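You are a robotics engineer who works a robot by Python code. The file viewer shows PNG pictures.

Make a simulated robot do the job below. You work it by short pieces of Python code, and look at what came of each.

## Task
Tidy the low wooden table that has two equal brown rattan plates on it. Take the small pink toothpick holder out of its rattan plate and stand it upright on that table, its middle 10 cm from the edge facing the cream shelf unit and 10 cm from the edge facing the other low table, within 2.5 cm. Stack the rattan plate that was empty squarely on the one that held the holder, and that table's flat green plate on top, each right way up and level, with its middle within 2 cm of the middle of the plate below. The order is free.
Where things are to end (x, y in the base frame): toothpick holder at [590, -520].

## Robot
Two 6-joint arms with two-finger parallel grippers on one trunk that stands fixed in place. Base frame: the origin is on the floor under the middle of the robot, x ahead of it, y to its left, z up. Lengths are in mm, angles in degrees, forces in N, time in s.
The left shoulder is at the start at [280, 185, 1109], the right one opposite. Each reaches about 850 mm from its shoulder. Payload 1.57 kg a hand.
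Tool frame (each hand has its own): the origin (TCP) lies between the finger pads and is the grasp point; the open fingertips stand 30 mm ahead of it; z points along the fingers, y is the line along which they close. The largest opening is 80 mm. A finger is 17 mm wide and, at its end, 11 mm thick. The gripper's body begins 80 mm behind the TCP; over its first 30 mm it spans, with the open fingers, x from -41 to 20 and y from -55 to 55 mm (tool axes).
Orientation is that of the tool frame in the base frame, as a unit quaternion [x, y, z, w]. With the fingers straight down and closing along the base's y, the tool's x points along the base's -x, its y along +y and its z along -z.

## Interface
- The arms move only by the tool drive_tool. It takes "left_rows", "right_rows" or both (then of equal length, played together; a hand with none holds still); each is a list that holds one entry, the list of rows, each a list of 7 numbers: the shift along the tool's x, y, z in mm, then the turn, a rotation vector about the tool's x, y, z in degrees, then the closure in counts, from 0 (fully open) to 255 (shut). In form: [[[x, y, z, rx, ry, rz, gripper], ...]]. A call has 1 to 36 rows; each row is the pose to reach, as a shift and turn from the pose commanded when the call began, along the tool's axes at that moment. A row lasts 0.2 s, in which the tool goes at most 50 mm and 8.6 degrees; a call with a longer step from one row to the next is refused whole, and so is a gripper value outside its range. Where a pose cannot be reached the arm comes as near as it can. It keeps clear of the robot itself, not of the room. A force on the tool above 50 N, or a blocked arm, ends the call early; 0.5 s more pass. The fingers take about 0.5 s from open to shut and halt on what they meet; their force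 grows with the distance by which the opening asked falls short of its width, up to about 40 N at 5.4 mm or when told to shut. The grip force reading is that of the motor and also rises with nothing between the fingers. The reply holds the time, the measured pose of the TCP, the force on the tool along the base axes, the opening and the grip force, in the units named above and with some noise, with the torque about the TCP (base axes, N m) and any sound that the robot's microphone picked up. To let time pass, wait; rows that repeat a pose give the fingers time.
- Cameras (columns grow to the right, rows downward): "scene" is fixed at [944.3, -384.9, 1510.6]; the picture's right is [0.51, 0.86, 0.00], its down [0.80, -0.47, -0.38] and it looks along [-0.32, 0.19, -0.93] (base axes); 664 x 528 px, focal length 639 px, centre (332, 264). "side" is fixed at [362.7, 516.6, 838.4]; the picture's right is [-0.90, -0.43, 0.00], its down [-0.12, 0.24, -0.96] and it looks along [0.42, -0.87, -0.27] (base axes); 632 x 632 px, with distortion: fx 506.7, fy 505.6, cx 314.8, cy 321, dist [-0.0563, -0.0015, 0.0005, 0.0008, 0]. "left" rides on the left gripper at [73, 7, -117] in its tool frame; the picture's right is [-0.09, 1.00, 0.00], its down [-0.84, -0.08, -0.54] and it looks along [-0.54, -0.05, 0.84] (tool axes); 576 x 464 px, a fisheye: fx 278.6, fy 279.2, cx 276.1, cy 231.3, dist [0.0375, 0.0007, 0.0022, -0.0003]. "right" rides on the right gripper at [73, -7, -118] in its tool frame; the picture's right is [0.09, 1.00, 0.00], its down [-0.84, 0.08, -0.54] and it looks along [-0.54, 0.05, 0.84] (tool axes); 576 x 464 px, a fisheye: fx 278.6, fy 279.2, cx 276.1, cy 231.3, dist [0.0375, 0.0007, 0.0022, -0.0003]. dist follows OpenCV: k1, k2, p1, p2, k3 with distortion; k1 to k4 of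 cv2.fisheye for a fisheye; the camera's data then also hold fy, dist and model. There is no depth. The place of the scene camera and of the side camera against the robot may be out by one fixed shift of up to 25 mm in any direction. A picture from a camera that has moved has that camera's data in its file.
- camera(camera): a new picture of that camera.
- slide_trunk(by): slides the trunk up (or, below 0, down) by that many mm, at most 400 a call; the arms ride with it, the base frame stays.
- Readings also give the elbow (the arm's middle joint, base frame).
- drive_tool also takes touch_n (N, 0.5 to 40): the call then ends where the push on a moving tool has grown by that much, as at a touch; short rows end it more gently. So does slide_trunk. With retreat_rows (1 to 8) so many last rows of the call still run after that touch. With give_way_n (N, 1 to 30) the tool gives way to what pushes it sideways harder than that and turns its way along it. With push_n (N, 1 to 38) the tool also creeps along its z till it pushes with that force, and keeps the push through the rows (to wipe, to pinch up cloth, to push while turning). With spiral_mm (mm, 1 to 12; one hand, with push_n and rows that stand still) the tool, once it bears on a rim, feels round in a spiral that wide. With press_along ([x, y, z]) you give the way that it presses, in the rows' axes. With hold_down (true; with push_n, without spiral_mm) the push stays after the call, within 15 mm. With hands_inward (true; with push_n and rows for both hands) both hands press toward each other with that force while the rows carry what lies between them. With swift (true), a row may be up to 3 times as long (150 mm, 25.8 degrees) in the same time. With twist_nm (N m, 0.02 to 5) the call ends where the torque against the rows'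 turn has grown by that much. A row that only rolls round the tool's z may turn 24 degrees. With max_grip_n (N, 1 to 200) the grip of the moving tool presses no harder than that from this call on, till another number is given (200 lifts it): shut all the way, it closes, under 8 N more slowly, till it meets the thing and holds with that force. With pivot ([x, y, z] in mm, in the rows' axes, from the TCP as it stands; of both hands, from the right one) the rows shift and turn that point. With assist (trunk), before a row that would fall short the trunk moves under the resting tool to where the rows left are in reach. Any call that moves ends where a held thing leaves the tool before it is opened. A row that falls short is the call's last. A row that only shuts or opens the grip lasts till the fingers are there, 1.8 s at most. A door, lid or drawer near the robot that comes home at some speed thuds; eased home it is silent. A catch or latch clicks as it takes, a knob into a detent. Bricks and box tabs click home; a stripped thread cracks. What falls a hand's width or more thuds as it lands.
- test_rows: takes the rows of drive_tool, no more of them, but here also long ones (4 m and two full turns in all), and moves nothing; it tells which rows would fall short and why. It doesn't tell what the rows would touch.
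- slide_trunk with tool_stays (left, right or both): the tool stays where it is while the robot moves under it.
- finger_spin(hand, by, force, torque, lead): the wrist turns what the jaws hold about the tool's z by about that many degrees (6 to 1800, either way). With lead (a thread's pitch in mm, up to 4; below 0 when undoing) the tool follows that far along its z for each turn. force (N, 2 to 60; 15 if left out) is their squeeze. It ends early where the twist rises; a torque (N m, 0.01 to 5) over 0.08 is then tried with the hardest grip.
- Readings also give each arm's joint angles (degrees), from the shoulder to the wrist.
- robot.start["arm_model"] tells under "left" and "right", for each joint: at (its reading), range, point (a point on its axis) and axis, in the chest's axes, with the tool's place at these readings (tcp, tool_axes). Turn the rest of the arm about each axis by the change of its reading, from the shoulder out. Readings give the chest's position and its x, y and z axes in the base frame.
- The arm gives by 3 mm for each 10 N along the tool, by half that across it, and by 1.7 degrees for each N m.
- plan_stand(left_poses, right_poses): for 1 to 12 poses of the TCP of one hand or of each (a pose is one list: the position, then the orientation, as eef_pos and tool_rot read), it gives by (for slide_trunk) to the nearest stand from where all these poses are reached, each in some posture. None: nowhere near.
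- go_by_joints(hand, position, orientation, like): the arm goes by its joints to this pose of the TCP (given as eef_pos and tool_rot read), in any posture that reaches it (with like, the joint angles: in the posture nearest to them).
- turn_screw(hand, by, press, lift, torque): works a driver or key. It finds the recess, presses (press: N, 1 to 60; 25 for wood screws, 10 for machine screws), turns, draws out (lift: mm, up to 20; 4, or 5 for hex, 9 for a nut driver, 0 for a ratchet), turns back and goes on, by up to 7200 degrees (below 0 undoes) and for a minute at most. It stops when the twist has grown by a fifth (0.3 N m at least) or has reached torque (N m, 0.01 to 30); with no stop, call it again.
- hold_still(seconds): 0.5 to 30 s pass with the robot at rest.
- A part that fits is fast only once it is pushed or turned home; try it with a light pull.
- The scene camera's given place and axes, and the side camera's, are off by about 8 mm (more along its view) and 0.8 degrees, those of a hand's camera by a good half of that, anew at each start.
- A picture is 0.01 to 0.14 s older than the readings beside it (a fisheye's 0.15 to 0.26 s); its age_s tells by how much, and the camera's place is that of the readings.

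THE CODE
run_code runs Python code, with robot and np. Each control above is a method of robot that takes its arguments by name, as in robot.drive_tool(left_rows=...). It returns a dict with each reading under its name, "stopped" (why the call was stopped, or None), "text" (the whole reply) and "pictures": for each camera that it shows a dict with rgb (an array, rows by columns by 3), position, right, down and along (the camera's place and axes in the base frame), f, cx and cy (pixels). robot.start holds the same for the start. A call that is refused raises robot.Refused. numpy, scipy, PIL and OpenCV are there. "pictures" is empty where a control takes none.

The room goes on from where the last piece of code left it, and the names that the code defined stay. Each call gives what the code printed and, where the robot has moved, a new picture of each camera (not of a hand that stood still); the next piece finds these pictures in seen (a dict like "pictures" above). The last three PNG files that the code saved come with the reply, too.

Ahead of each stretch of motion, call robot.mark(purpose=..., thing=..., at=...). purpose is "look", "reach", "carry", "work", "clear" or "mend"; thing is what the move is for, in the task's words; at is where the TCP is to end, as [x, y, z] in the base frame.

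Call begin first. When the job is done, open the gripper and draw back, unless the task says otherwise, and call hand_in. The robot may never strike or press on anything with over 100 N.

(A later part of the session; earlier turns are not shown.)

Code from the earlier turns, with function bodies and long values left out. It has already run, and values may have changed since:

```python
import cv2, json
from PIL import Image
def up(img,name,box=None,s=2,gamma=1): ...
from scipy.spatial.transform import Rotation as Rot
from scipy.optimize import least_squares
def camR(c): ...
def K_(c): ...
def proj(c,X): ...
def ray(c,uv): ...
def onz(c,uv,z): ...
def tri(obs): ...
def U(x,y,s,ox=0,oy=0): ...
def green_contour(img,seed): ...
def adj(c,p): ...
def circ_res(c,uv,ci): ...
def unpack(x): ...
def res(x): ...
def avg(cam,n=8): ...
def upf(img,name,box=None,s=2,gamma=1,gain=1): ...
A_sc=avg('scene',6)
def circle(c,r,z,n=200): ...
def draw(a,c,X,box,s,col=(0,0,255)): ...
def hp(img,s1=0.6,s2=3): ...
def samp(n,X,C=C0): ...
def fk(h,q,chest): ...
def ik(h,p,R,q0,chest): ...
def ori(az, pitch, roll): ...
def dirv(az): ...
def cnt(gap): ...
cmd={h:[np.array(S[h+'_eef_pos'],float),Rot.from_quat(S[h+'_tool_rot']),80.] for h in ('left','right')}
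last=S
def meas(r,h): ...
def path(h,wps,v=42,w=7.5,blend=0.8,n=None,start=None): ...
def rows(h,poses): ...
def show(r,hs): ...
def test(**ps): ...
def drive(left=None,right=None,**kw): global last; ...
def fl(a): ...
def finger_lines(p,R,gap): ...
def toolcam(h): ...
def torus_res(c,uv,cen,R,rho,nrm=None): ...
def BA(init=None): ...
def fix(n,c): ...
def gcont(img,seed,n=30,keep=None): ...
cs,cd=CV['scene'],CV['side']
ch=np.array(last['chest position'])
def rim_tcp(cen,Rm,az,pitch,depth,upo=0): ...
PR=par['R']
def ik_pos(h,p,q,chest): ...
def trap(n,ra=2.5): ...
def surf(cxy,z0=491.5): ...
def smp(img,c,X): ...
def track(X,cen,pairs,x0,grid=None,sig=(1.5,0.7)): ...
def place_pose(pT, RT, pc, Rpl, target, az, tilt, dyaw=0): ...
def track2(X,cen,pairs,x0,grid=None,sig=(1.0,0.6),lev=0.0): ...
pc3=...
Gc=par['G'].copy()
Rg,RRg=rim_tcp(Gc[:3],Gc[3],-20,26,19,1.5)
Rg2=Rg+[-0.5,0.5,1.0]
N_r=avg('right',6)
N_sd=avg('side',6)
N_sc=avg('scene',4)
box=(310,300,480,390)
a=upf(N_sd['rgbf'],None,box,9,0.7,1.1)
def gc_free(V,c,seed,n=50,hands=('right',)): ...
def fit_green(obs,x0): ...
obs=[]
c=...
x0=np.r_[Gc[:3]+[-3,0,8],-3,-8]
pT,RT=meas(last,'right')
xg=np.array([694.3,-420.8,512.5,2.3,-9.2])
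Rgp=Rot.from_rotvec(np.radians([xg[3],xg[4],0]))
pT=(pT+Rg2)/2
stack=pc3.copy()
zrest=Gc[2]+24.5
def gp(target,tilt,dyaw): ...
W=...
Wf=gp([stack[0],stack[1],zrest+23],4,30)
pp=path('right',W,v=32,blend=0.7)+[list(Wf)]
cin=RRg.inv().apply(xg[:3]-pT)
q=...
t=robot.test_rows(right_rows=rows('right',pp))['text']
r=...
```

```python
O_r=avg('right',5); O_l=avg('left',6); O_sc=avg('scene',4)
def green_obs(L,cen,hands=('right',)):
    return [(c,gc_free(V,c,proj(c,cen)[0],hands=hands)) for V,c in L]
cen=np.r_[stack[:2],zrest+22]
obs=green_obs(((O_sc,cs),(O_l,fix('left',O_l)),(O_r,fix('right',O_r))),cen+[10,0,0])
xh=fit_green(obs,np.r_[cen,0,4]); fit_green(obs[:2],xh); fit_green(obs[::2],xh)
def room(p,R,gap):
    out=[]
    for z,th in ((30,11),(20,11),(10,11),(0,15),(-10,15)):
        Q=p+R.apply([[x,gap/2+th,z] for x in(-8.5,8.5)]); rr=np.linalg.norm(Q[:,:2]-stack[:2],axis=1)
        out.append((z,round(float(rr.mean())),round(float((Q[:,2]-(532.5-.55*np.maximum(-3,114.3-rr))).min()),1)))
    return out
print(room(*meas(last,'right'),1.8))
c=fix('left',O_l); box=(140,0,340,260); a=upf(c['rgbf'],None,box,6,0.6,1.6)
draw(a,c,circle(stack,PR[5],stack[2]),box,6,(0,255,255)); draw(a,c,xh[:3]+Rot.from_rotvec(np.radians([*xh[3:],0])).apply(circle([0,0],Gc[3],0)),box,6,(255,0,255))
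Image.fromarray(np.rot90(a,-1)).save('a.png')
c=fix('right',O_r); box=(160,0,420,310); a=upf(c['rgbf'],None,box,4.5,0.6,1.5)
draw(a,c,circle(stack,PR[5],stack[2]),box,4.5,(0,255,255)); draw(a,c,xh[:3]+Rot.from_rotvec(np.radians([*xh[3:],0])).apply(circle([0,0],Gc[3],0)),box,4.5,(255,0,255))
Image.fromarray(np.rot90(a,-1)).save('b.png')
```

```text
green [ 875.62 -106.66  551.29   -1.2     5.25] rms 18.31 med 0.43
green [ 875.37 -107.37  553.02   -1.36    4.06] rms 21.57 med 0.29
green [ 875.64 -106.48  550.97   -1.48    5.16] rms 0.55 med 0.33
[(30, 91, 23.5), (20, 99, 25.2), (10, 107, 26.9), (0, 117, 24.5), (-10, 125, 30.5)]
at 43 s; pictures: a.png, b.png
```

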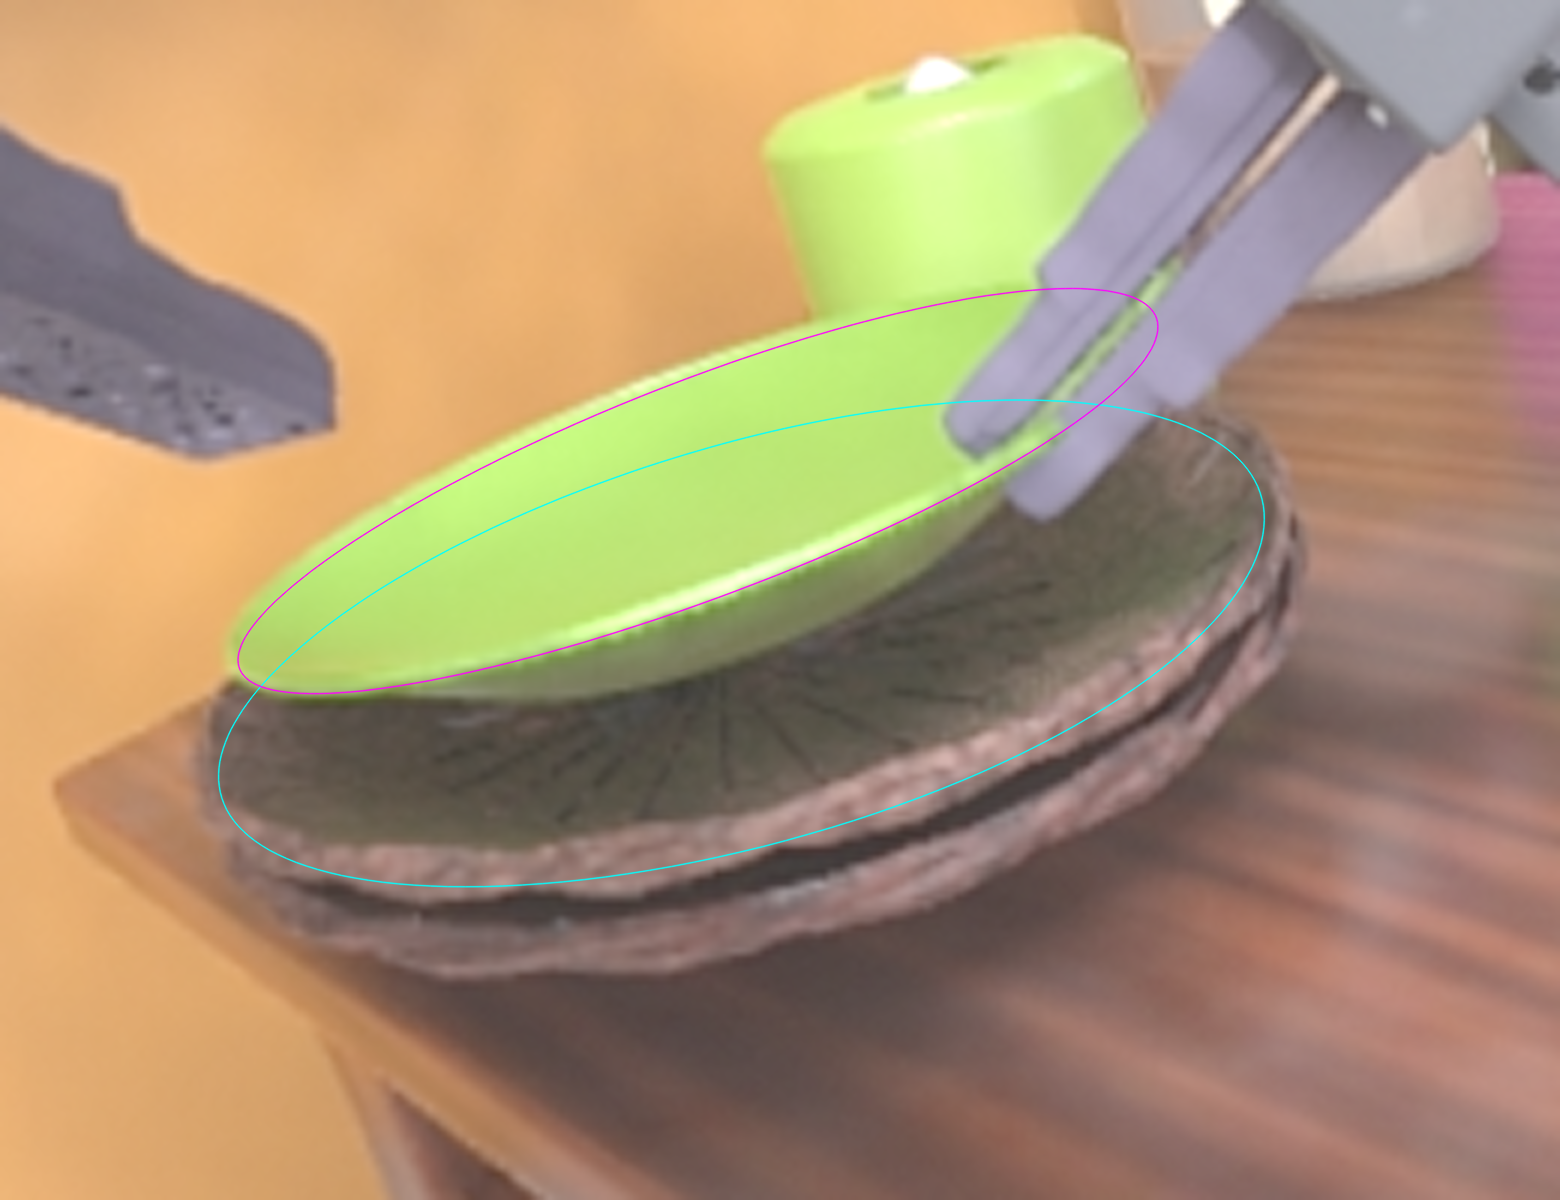

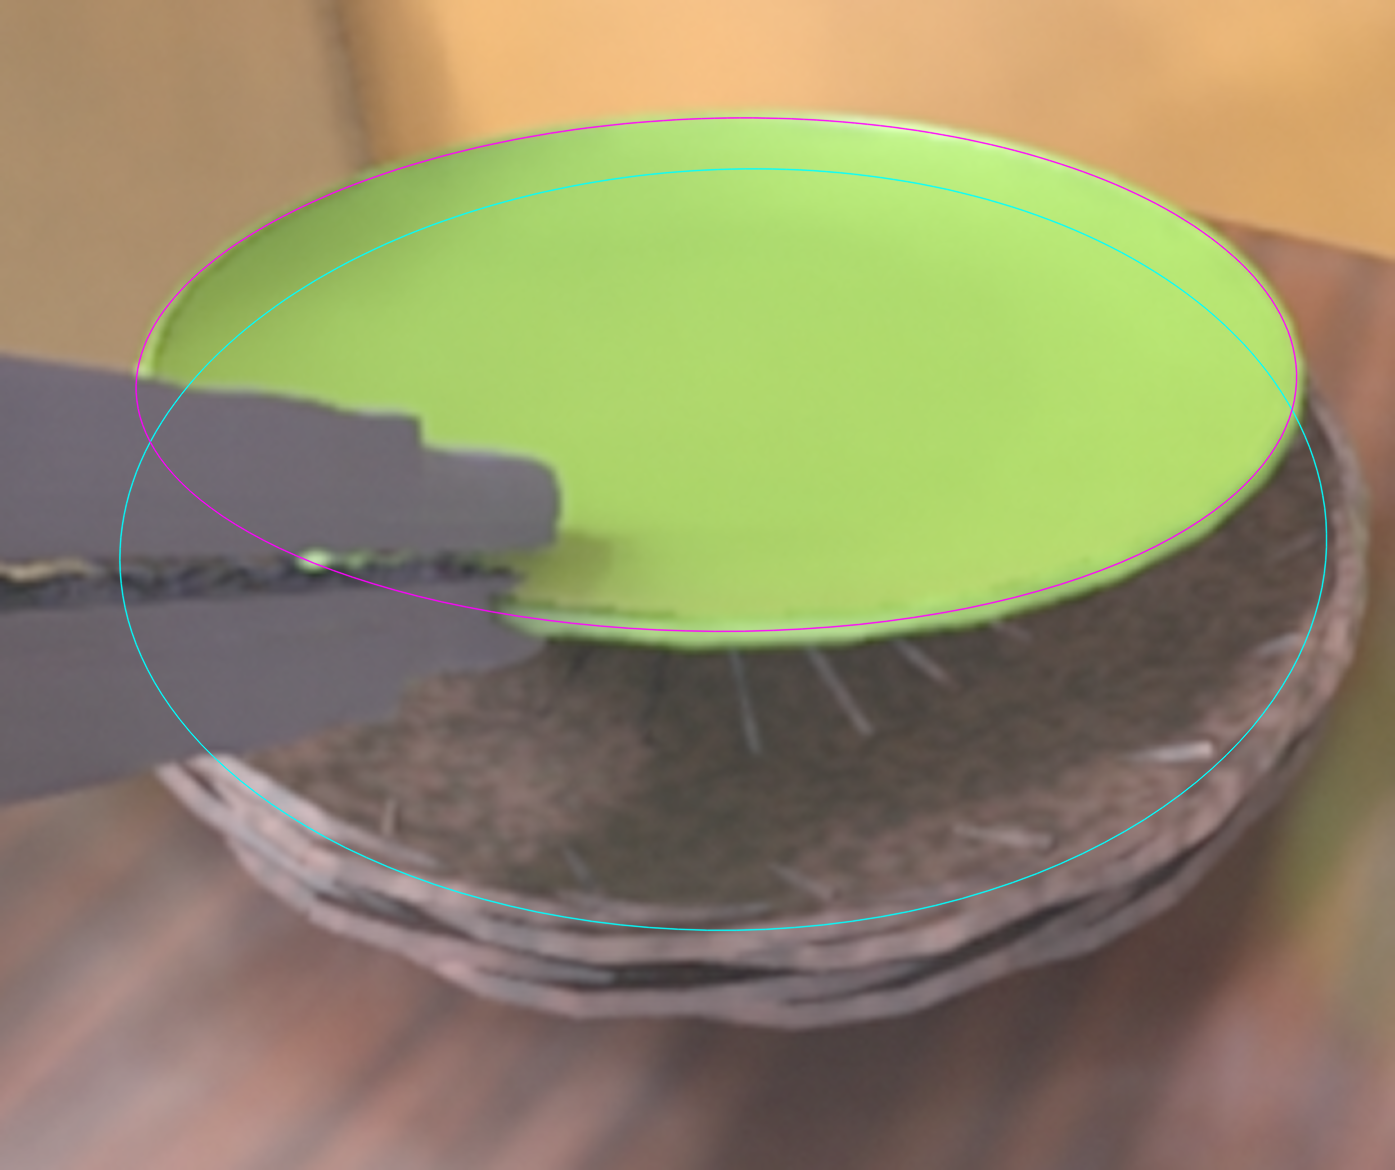

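```python
Rq=cmd['right'][0]+4.5*dirv(10)+[0,0,-16]; RRq=cmd['right'][1]
robot.mark(purpose='carry',thing='flat green plate',at=fl(Rq))
r=drive(right=path('right',[(Rq,RRq,0)],v=4.5),touch_n=3)
print(room(*meas(last,'right'),1.8),room(*meas(last,'right'),12.2))
def look(tag='a.png',cen=None):
    global Q_r,Q_l,Q_sc
    Q_r=avg('right',4); Q_l=avg('left',5); Q_sc=avg('scene',4)
    cen=np.r_[stack[:2],zrest+4]
    obs=green_obs(((Q_sc,cs),(Q_r,fix('right',Q_r))),cen+[10,0,0])
    x=fit_green(obs,np.r_[cen,0,3]); print('offset',x[:3]-np.r_[stack[:2],zrest])
    c=fix('left',Q_l); box=(140,0,340,260); a=upf(c['rgbf'],None,box,6,0.6,1.6)
    draw(a,c,circle(stack,PR[5],stack[2]),box,6,(0,255,255))
    Image.fromarray(np.rot90(a,-1)).save(tag); return x
xq=look()
```

```text
stopped: None t 44.3 {}
right ('eef_pos', [774.2, -119.9, 556.0]) ('force', [0.4, -0.2, -0.7]) ('moment', [0.02, -0.01, -0.01]) ('finger_gap', 1.8) ('grip_force', 39.8) ('joint angles', [-7.8, 82.6, 0.0, 106.4, 0.7, -61.6, -96.2]) cmd [ 773.58 -119.74  555.61] dR [ 0.35 -0.21  0.07]
[(30, 86, 10.5), (20, 94, 12.3), (10, 102, 14.0), (0, 112, 11.2), (-10, 120, 14.7)] [(30, 89, 4.7), (20, 97, 6.5), (10, 105, 8.2), (0, 115, 5.4), (-10, 123, 10.6)]
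green [ 880.47 -107.14  538.51   -1.67    5.12] rms 0.78 med 0.42
offset [ 5.06 -0.98 10.29]
at 44 s; pictures: scene, right, side, a.png
```

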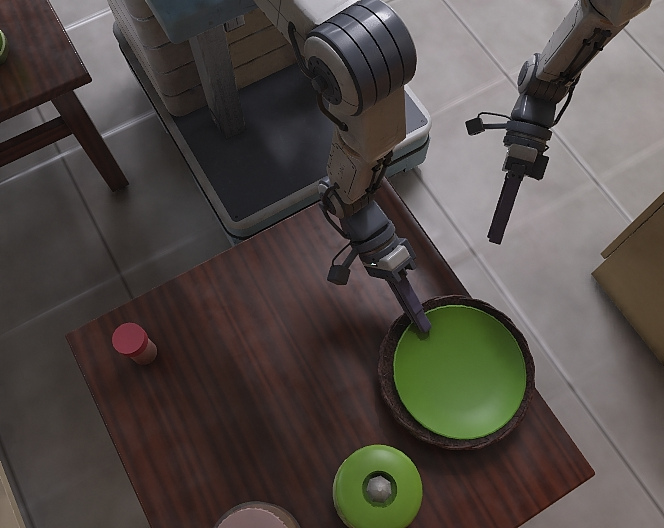

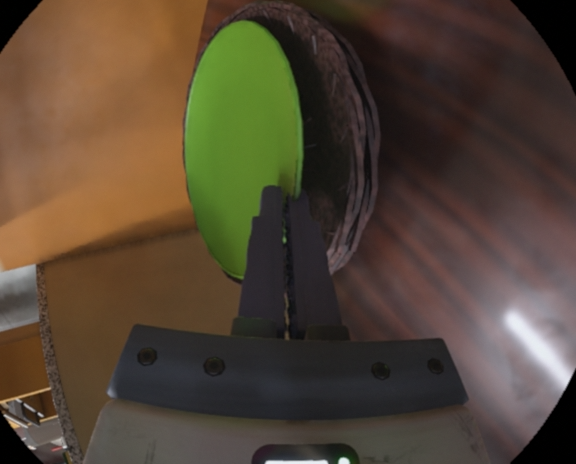

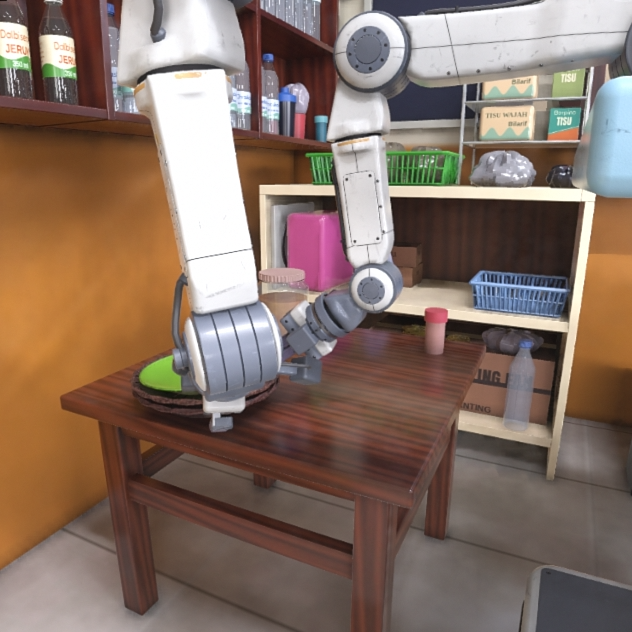

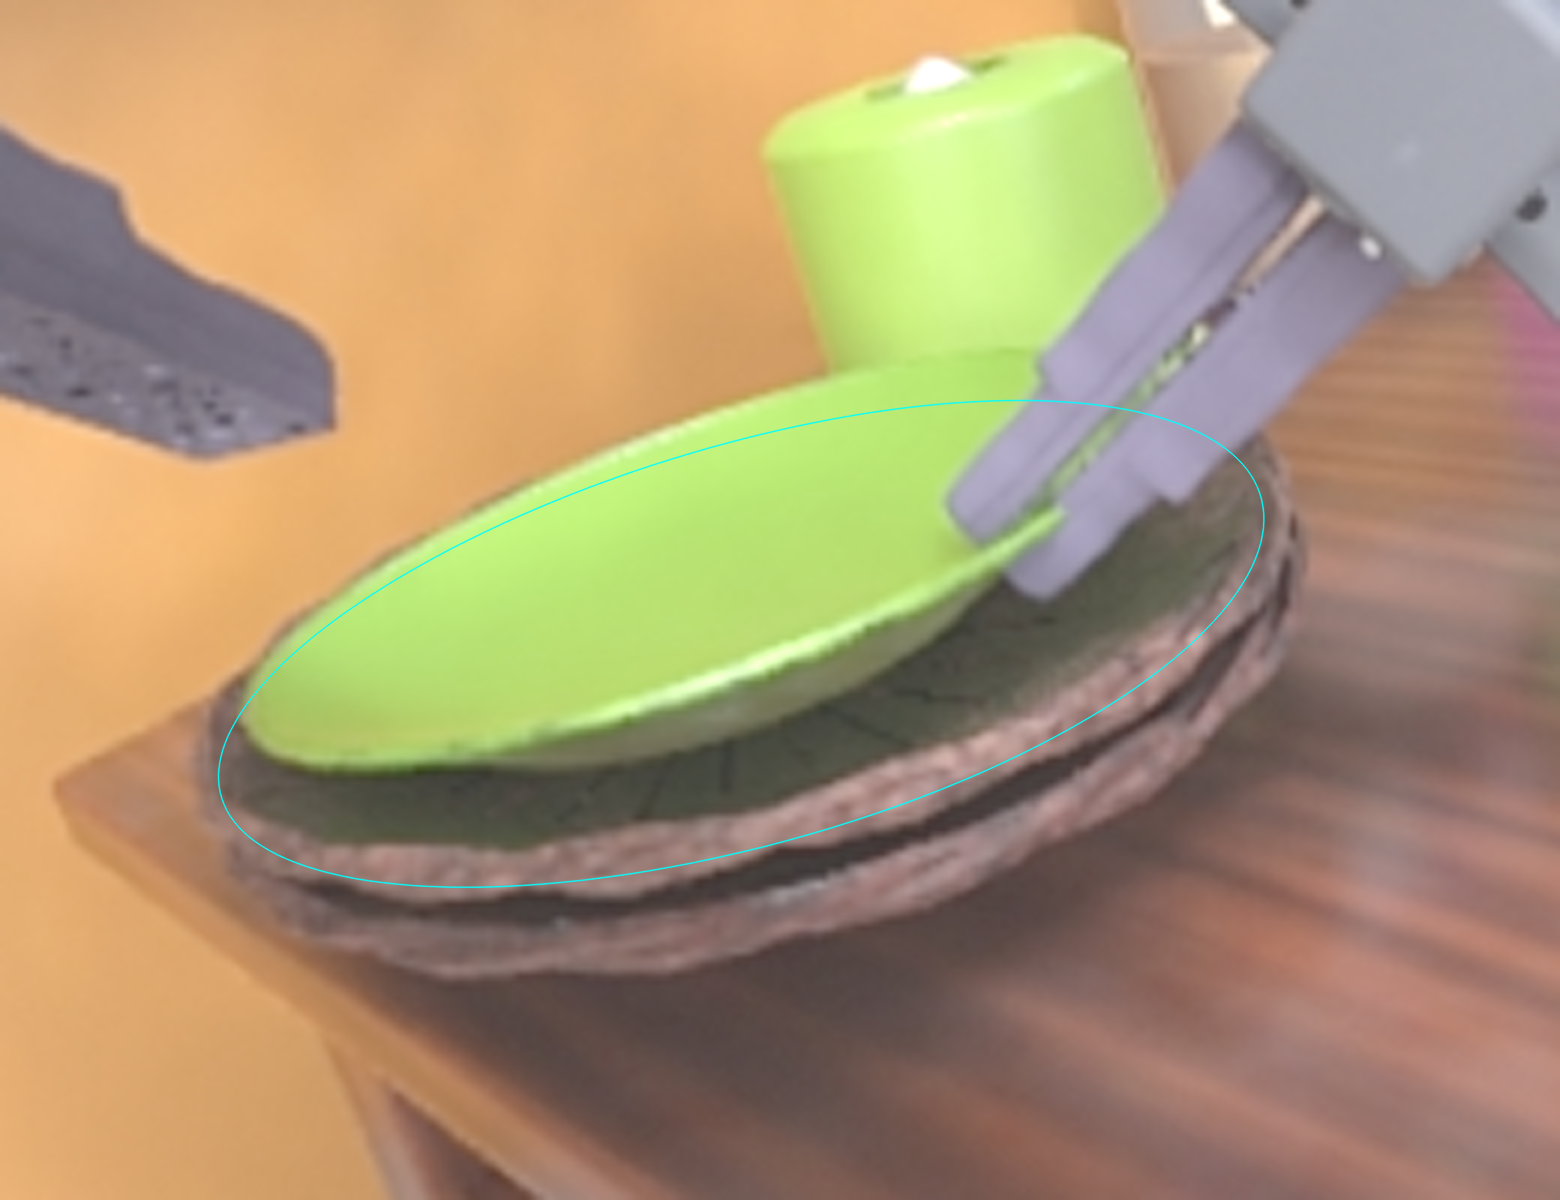

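```python
outv=-dirv(10)*np.cos(np.radians(33))+[0,0,np.sin(np.radians(33))]
Rb=Rq+130*outv
robot.mark(purpose='clear',thing='flat green plate',at=fl(Rb))
r=drive(right=[[Rq,RRq,12.5]]); print(r['text'].split('chest axes')[1])
xq=look()
```

```text
stopped: None t 44.8 {}
right ('eef_pos', [774.5, -120.5, 555.5]) ('force', [-0.1, -0.7, 0.2]) ('moment', [0.03, 0.01, -0.01]) ('finger_gap', 12.9) ('grip_force', 0.2) ('joint angles', [-8.0, 82.5, 0.0, 106.3, 1.2, -61.1, -96.6]) cmd [ 773.58 -119.74  555.61] dR [-0.11 -0.03  0.04]
: [[1.0, 0.0, -0.0001], [0.0, 1.0, 0.0], [0.0001, 0.0, 1.0]]
green [ 880.07 -106.47  533.72   -1.03    2.34] rms 0.61 med 0.31
offset [ 4.66 -0.31  5.49]
at 45 s; pictures: scene, right, side, a.png
```

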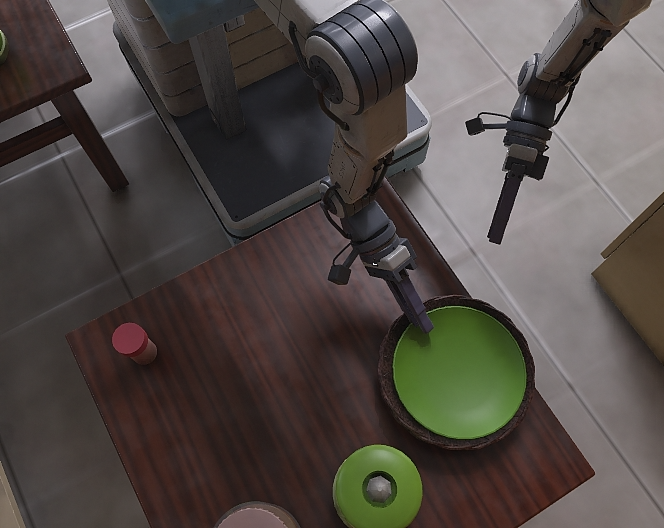

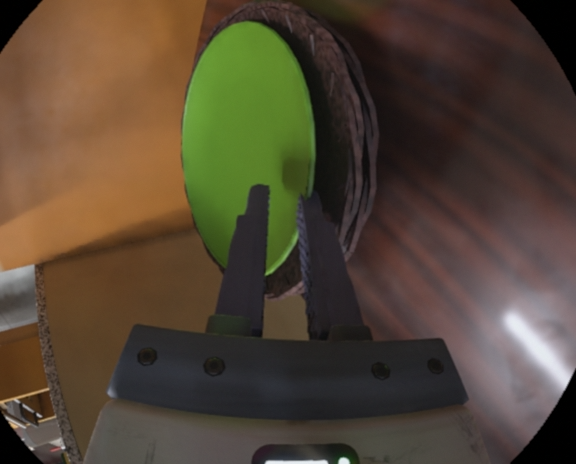

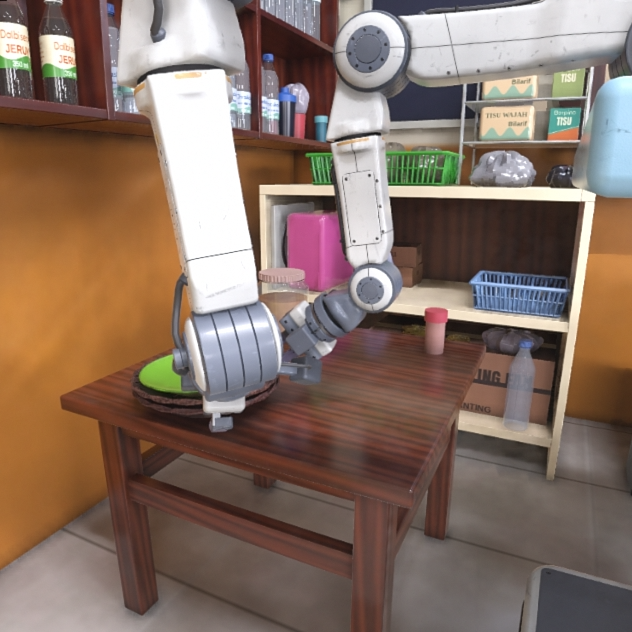

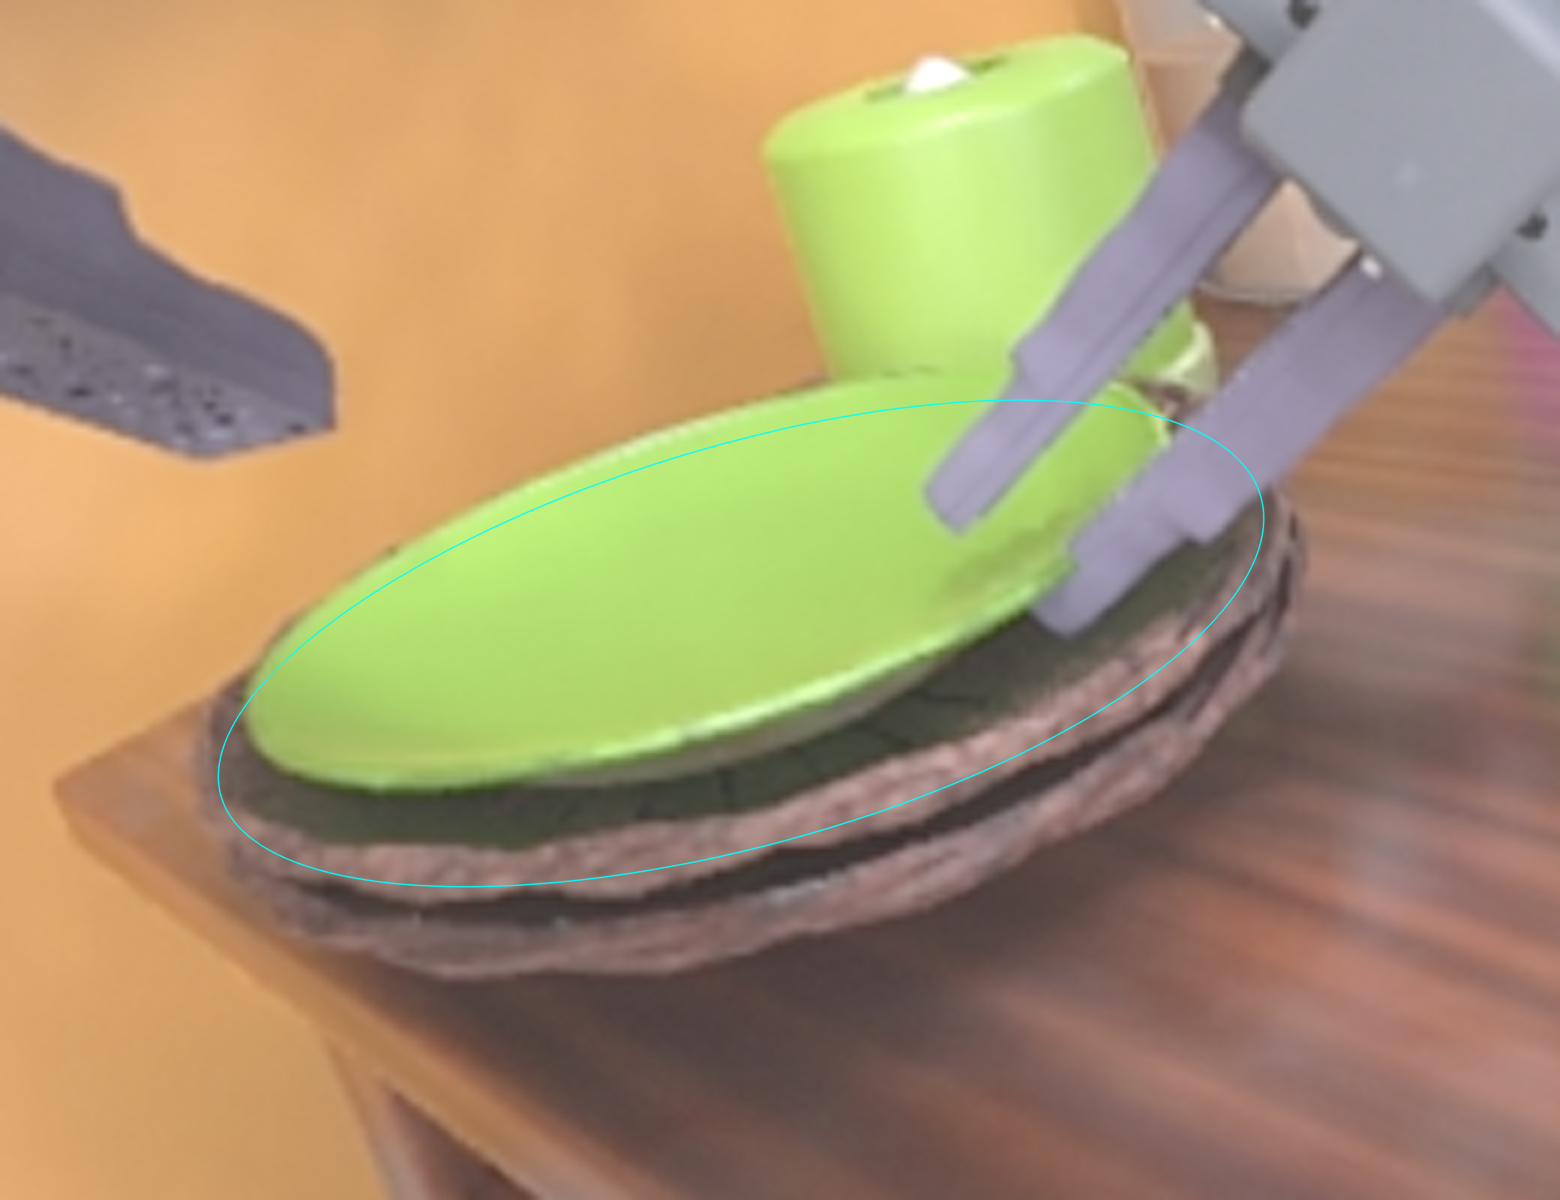

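```python
pp=[[Rq+s*outv,RRq,g] for s,g in [(4,12.5),(11,12.5),(20,12.5),(32,12.5),(48,12.5),(70,12.5),(96,35),(118,60),(130,80)]]
r=drive(right=pp); print(r['text'].split('chest axes')[1])
xq=look()
Z_sd=avg('side',5); Z_sc=avg('scene',6)
o3=green_obs(((Z_sc,cs),(Q_l,fix('left',Q_l))),np.r_[stack[:2],zrest],hands=('right','left')); fit_green(o3,xq)
box=(360,280,550,470); a=upf(Z_sc['rgbf'],None,box,6,0.6,1.5)
draw(a,cs,circle(stack,120,stack[2]),box,6,(0,255,255)); draw(a,cs,circle(stack,102.5,530),box,6,(255,0,255))
Image.fromarray(a).save('b.png')
d=np.abs(Z_sc['rgbf']*A_sc['rgbf'].mean()/Z_sc['rgbf'].mean()-A_sc['rgbf']); upf(d,'c.png',None,2,1,4)
print('holder',tri([(cs,[130.5,340.5]),(cd,U(763,100,10,360,300))]))
```

```text
stopped: None t 47.1 {}
right ('eef_pos', [668.4, -138.7, 624.8]) ('force', [0.7, -0.7, 0.6]) ('moment', [-0.03, 0.02, -0.02]) ('finger_gap', 79.9) ('grip_force', 0.1) ('joint angles', [-7.0, 74.2, 0.0, 135.4, 0.2, -81.8, -96.6]) cmd [ 666.21 -138.67  626.42] dR [-0.03 -0.1   0.07]
: [[1.0, 0.0, -0.0001], [0.0, 1.0, 0.0], [0.0001, 0.0, 1.0]]
green [ 879.01 -106.88  532.46   -0.35   -0.27] rms 0.4 med 0.23
offset [ 3.6  -0.72  4.23]
green [ 879.09 -106.98  533.58   -0.92   -0.77] rms 30.49 med 0.39
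holder (array([ 593.29, -516.03,  569.23]), [array([-1.3, -1.2]), array([-1.2,  0.4])])
at 47 s; pictures: scene, right, side, a.png, b.png, c.png
```

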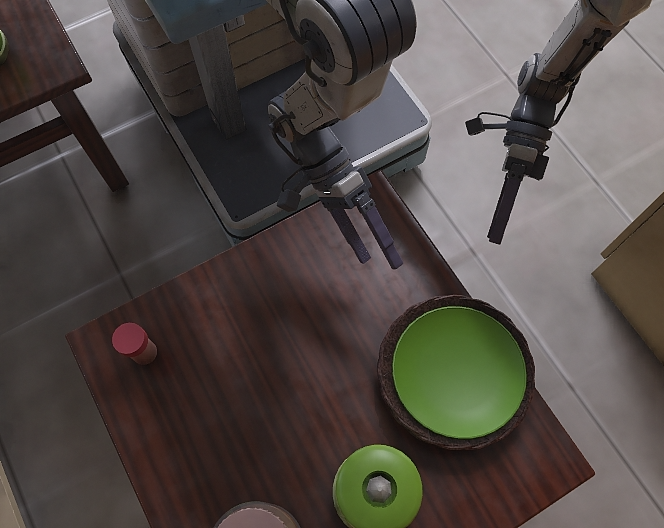

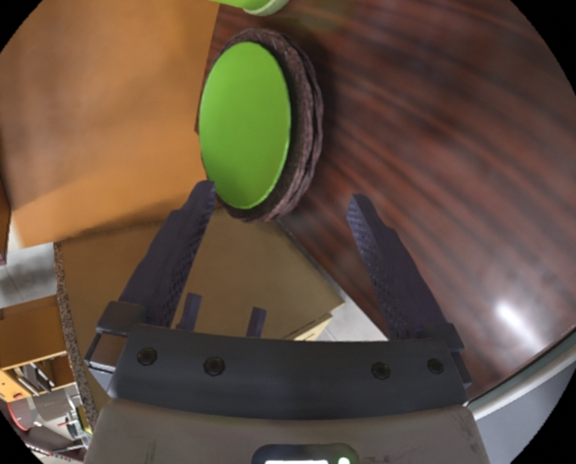

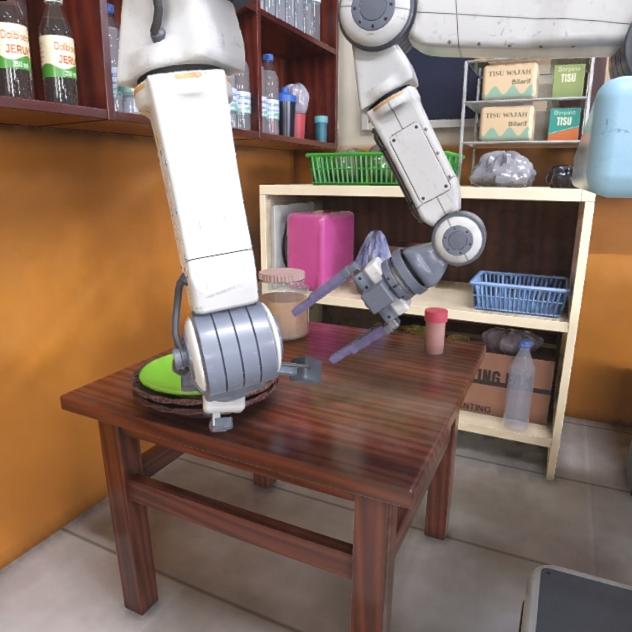

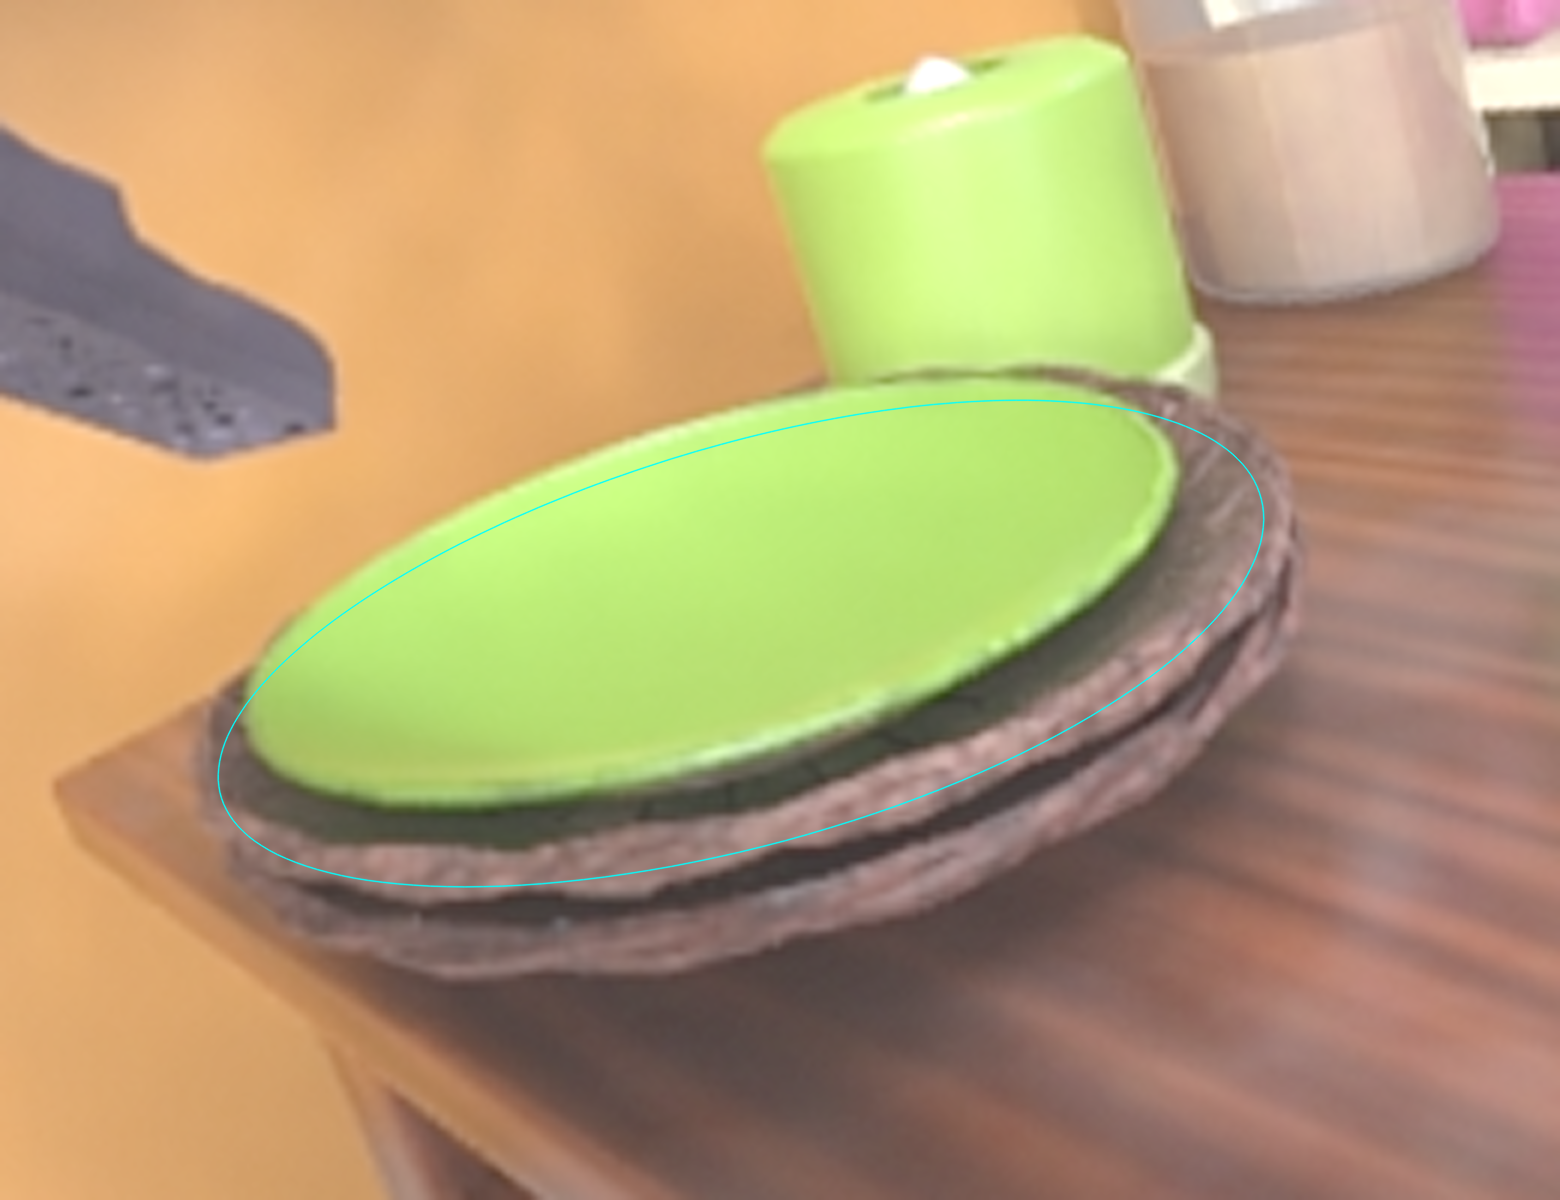

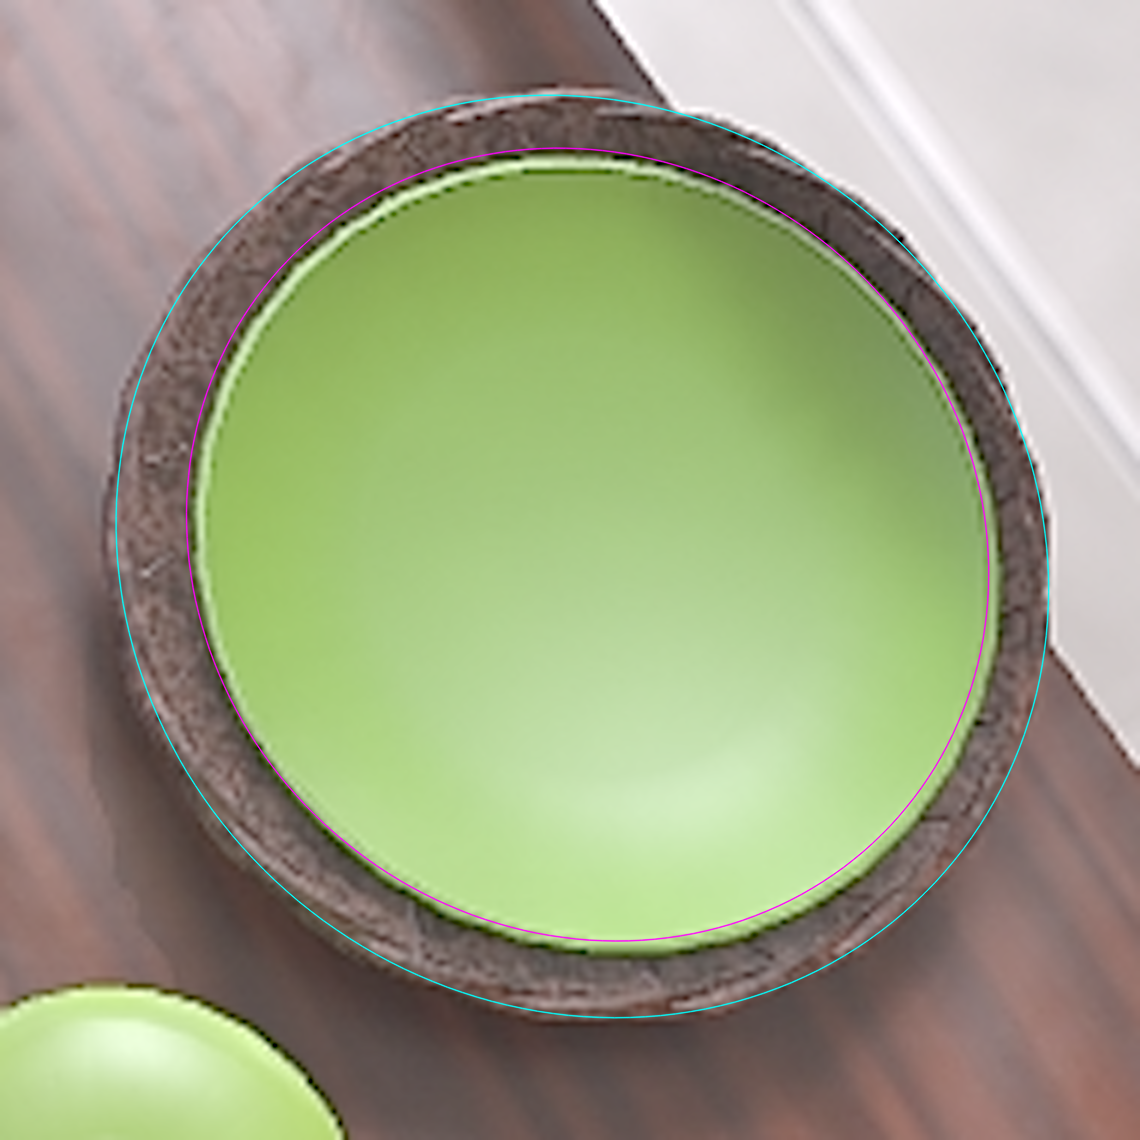

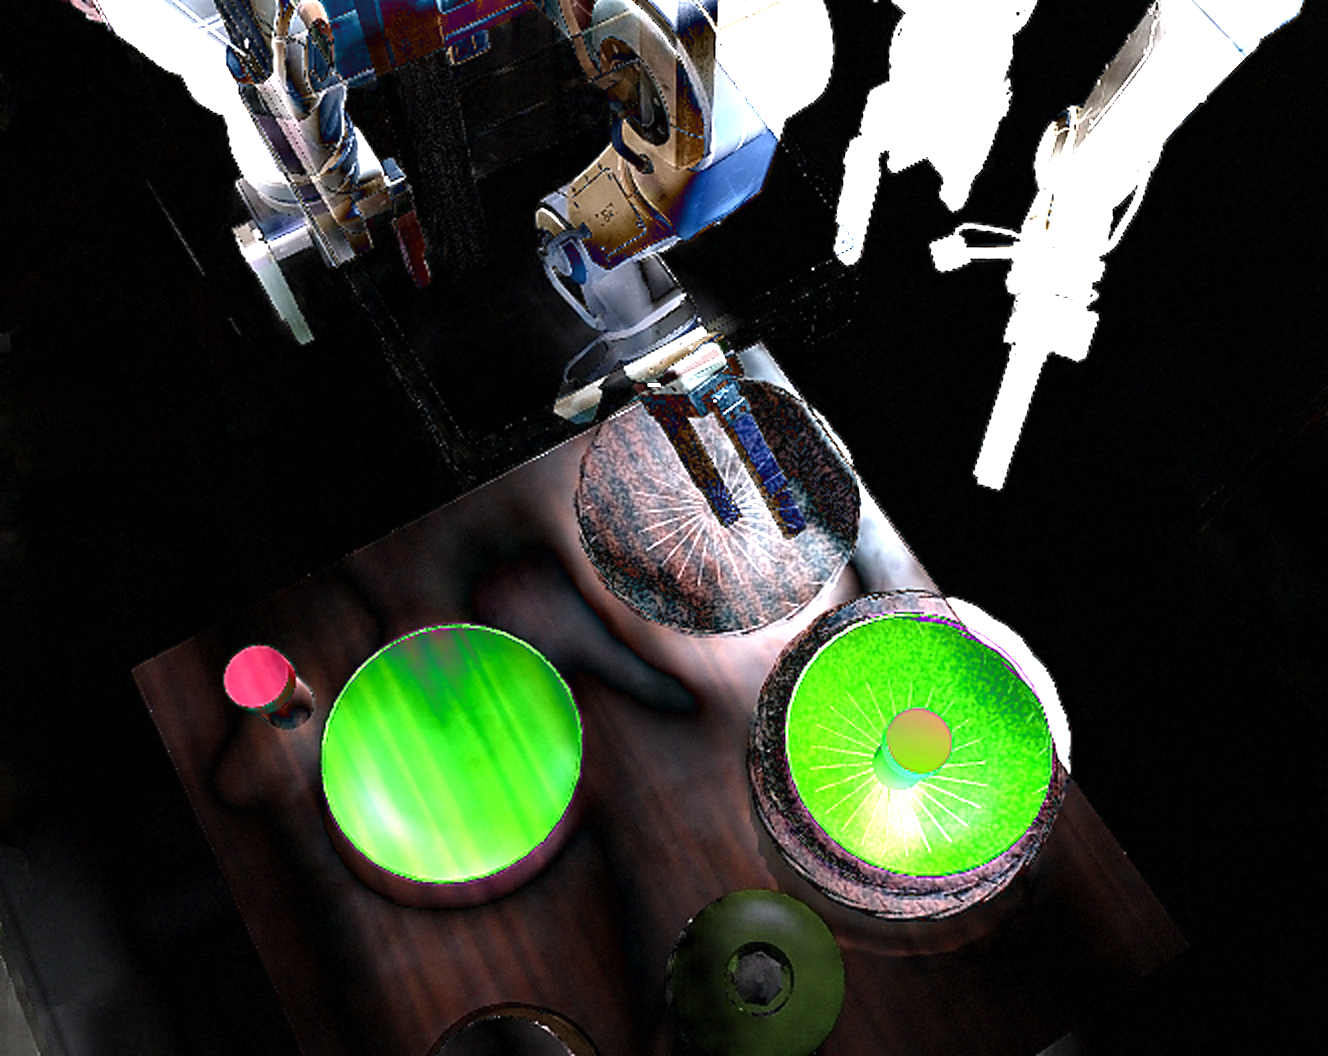

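Request:
hand_in()

```text
Handed in.
```

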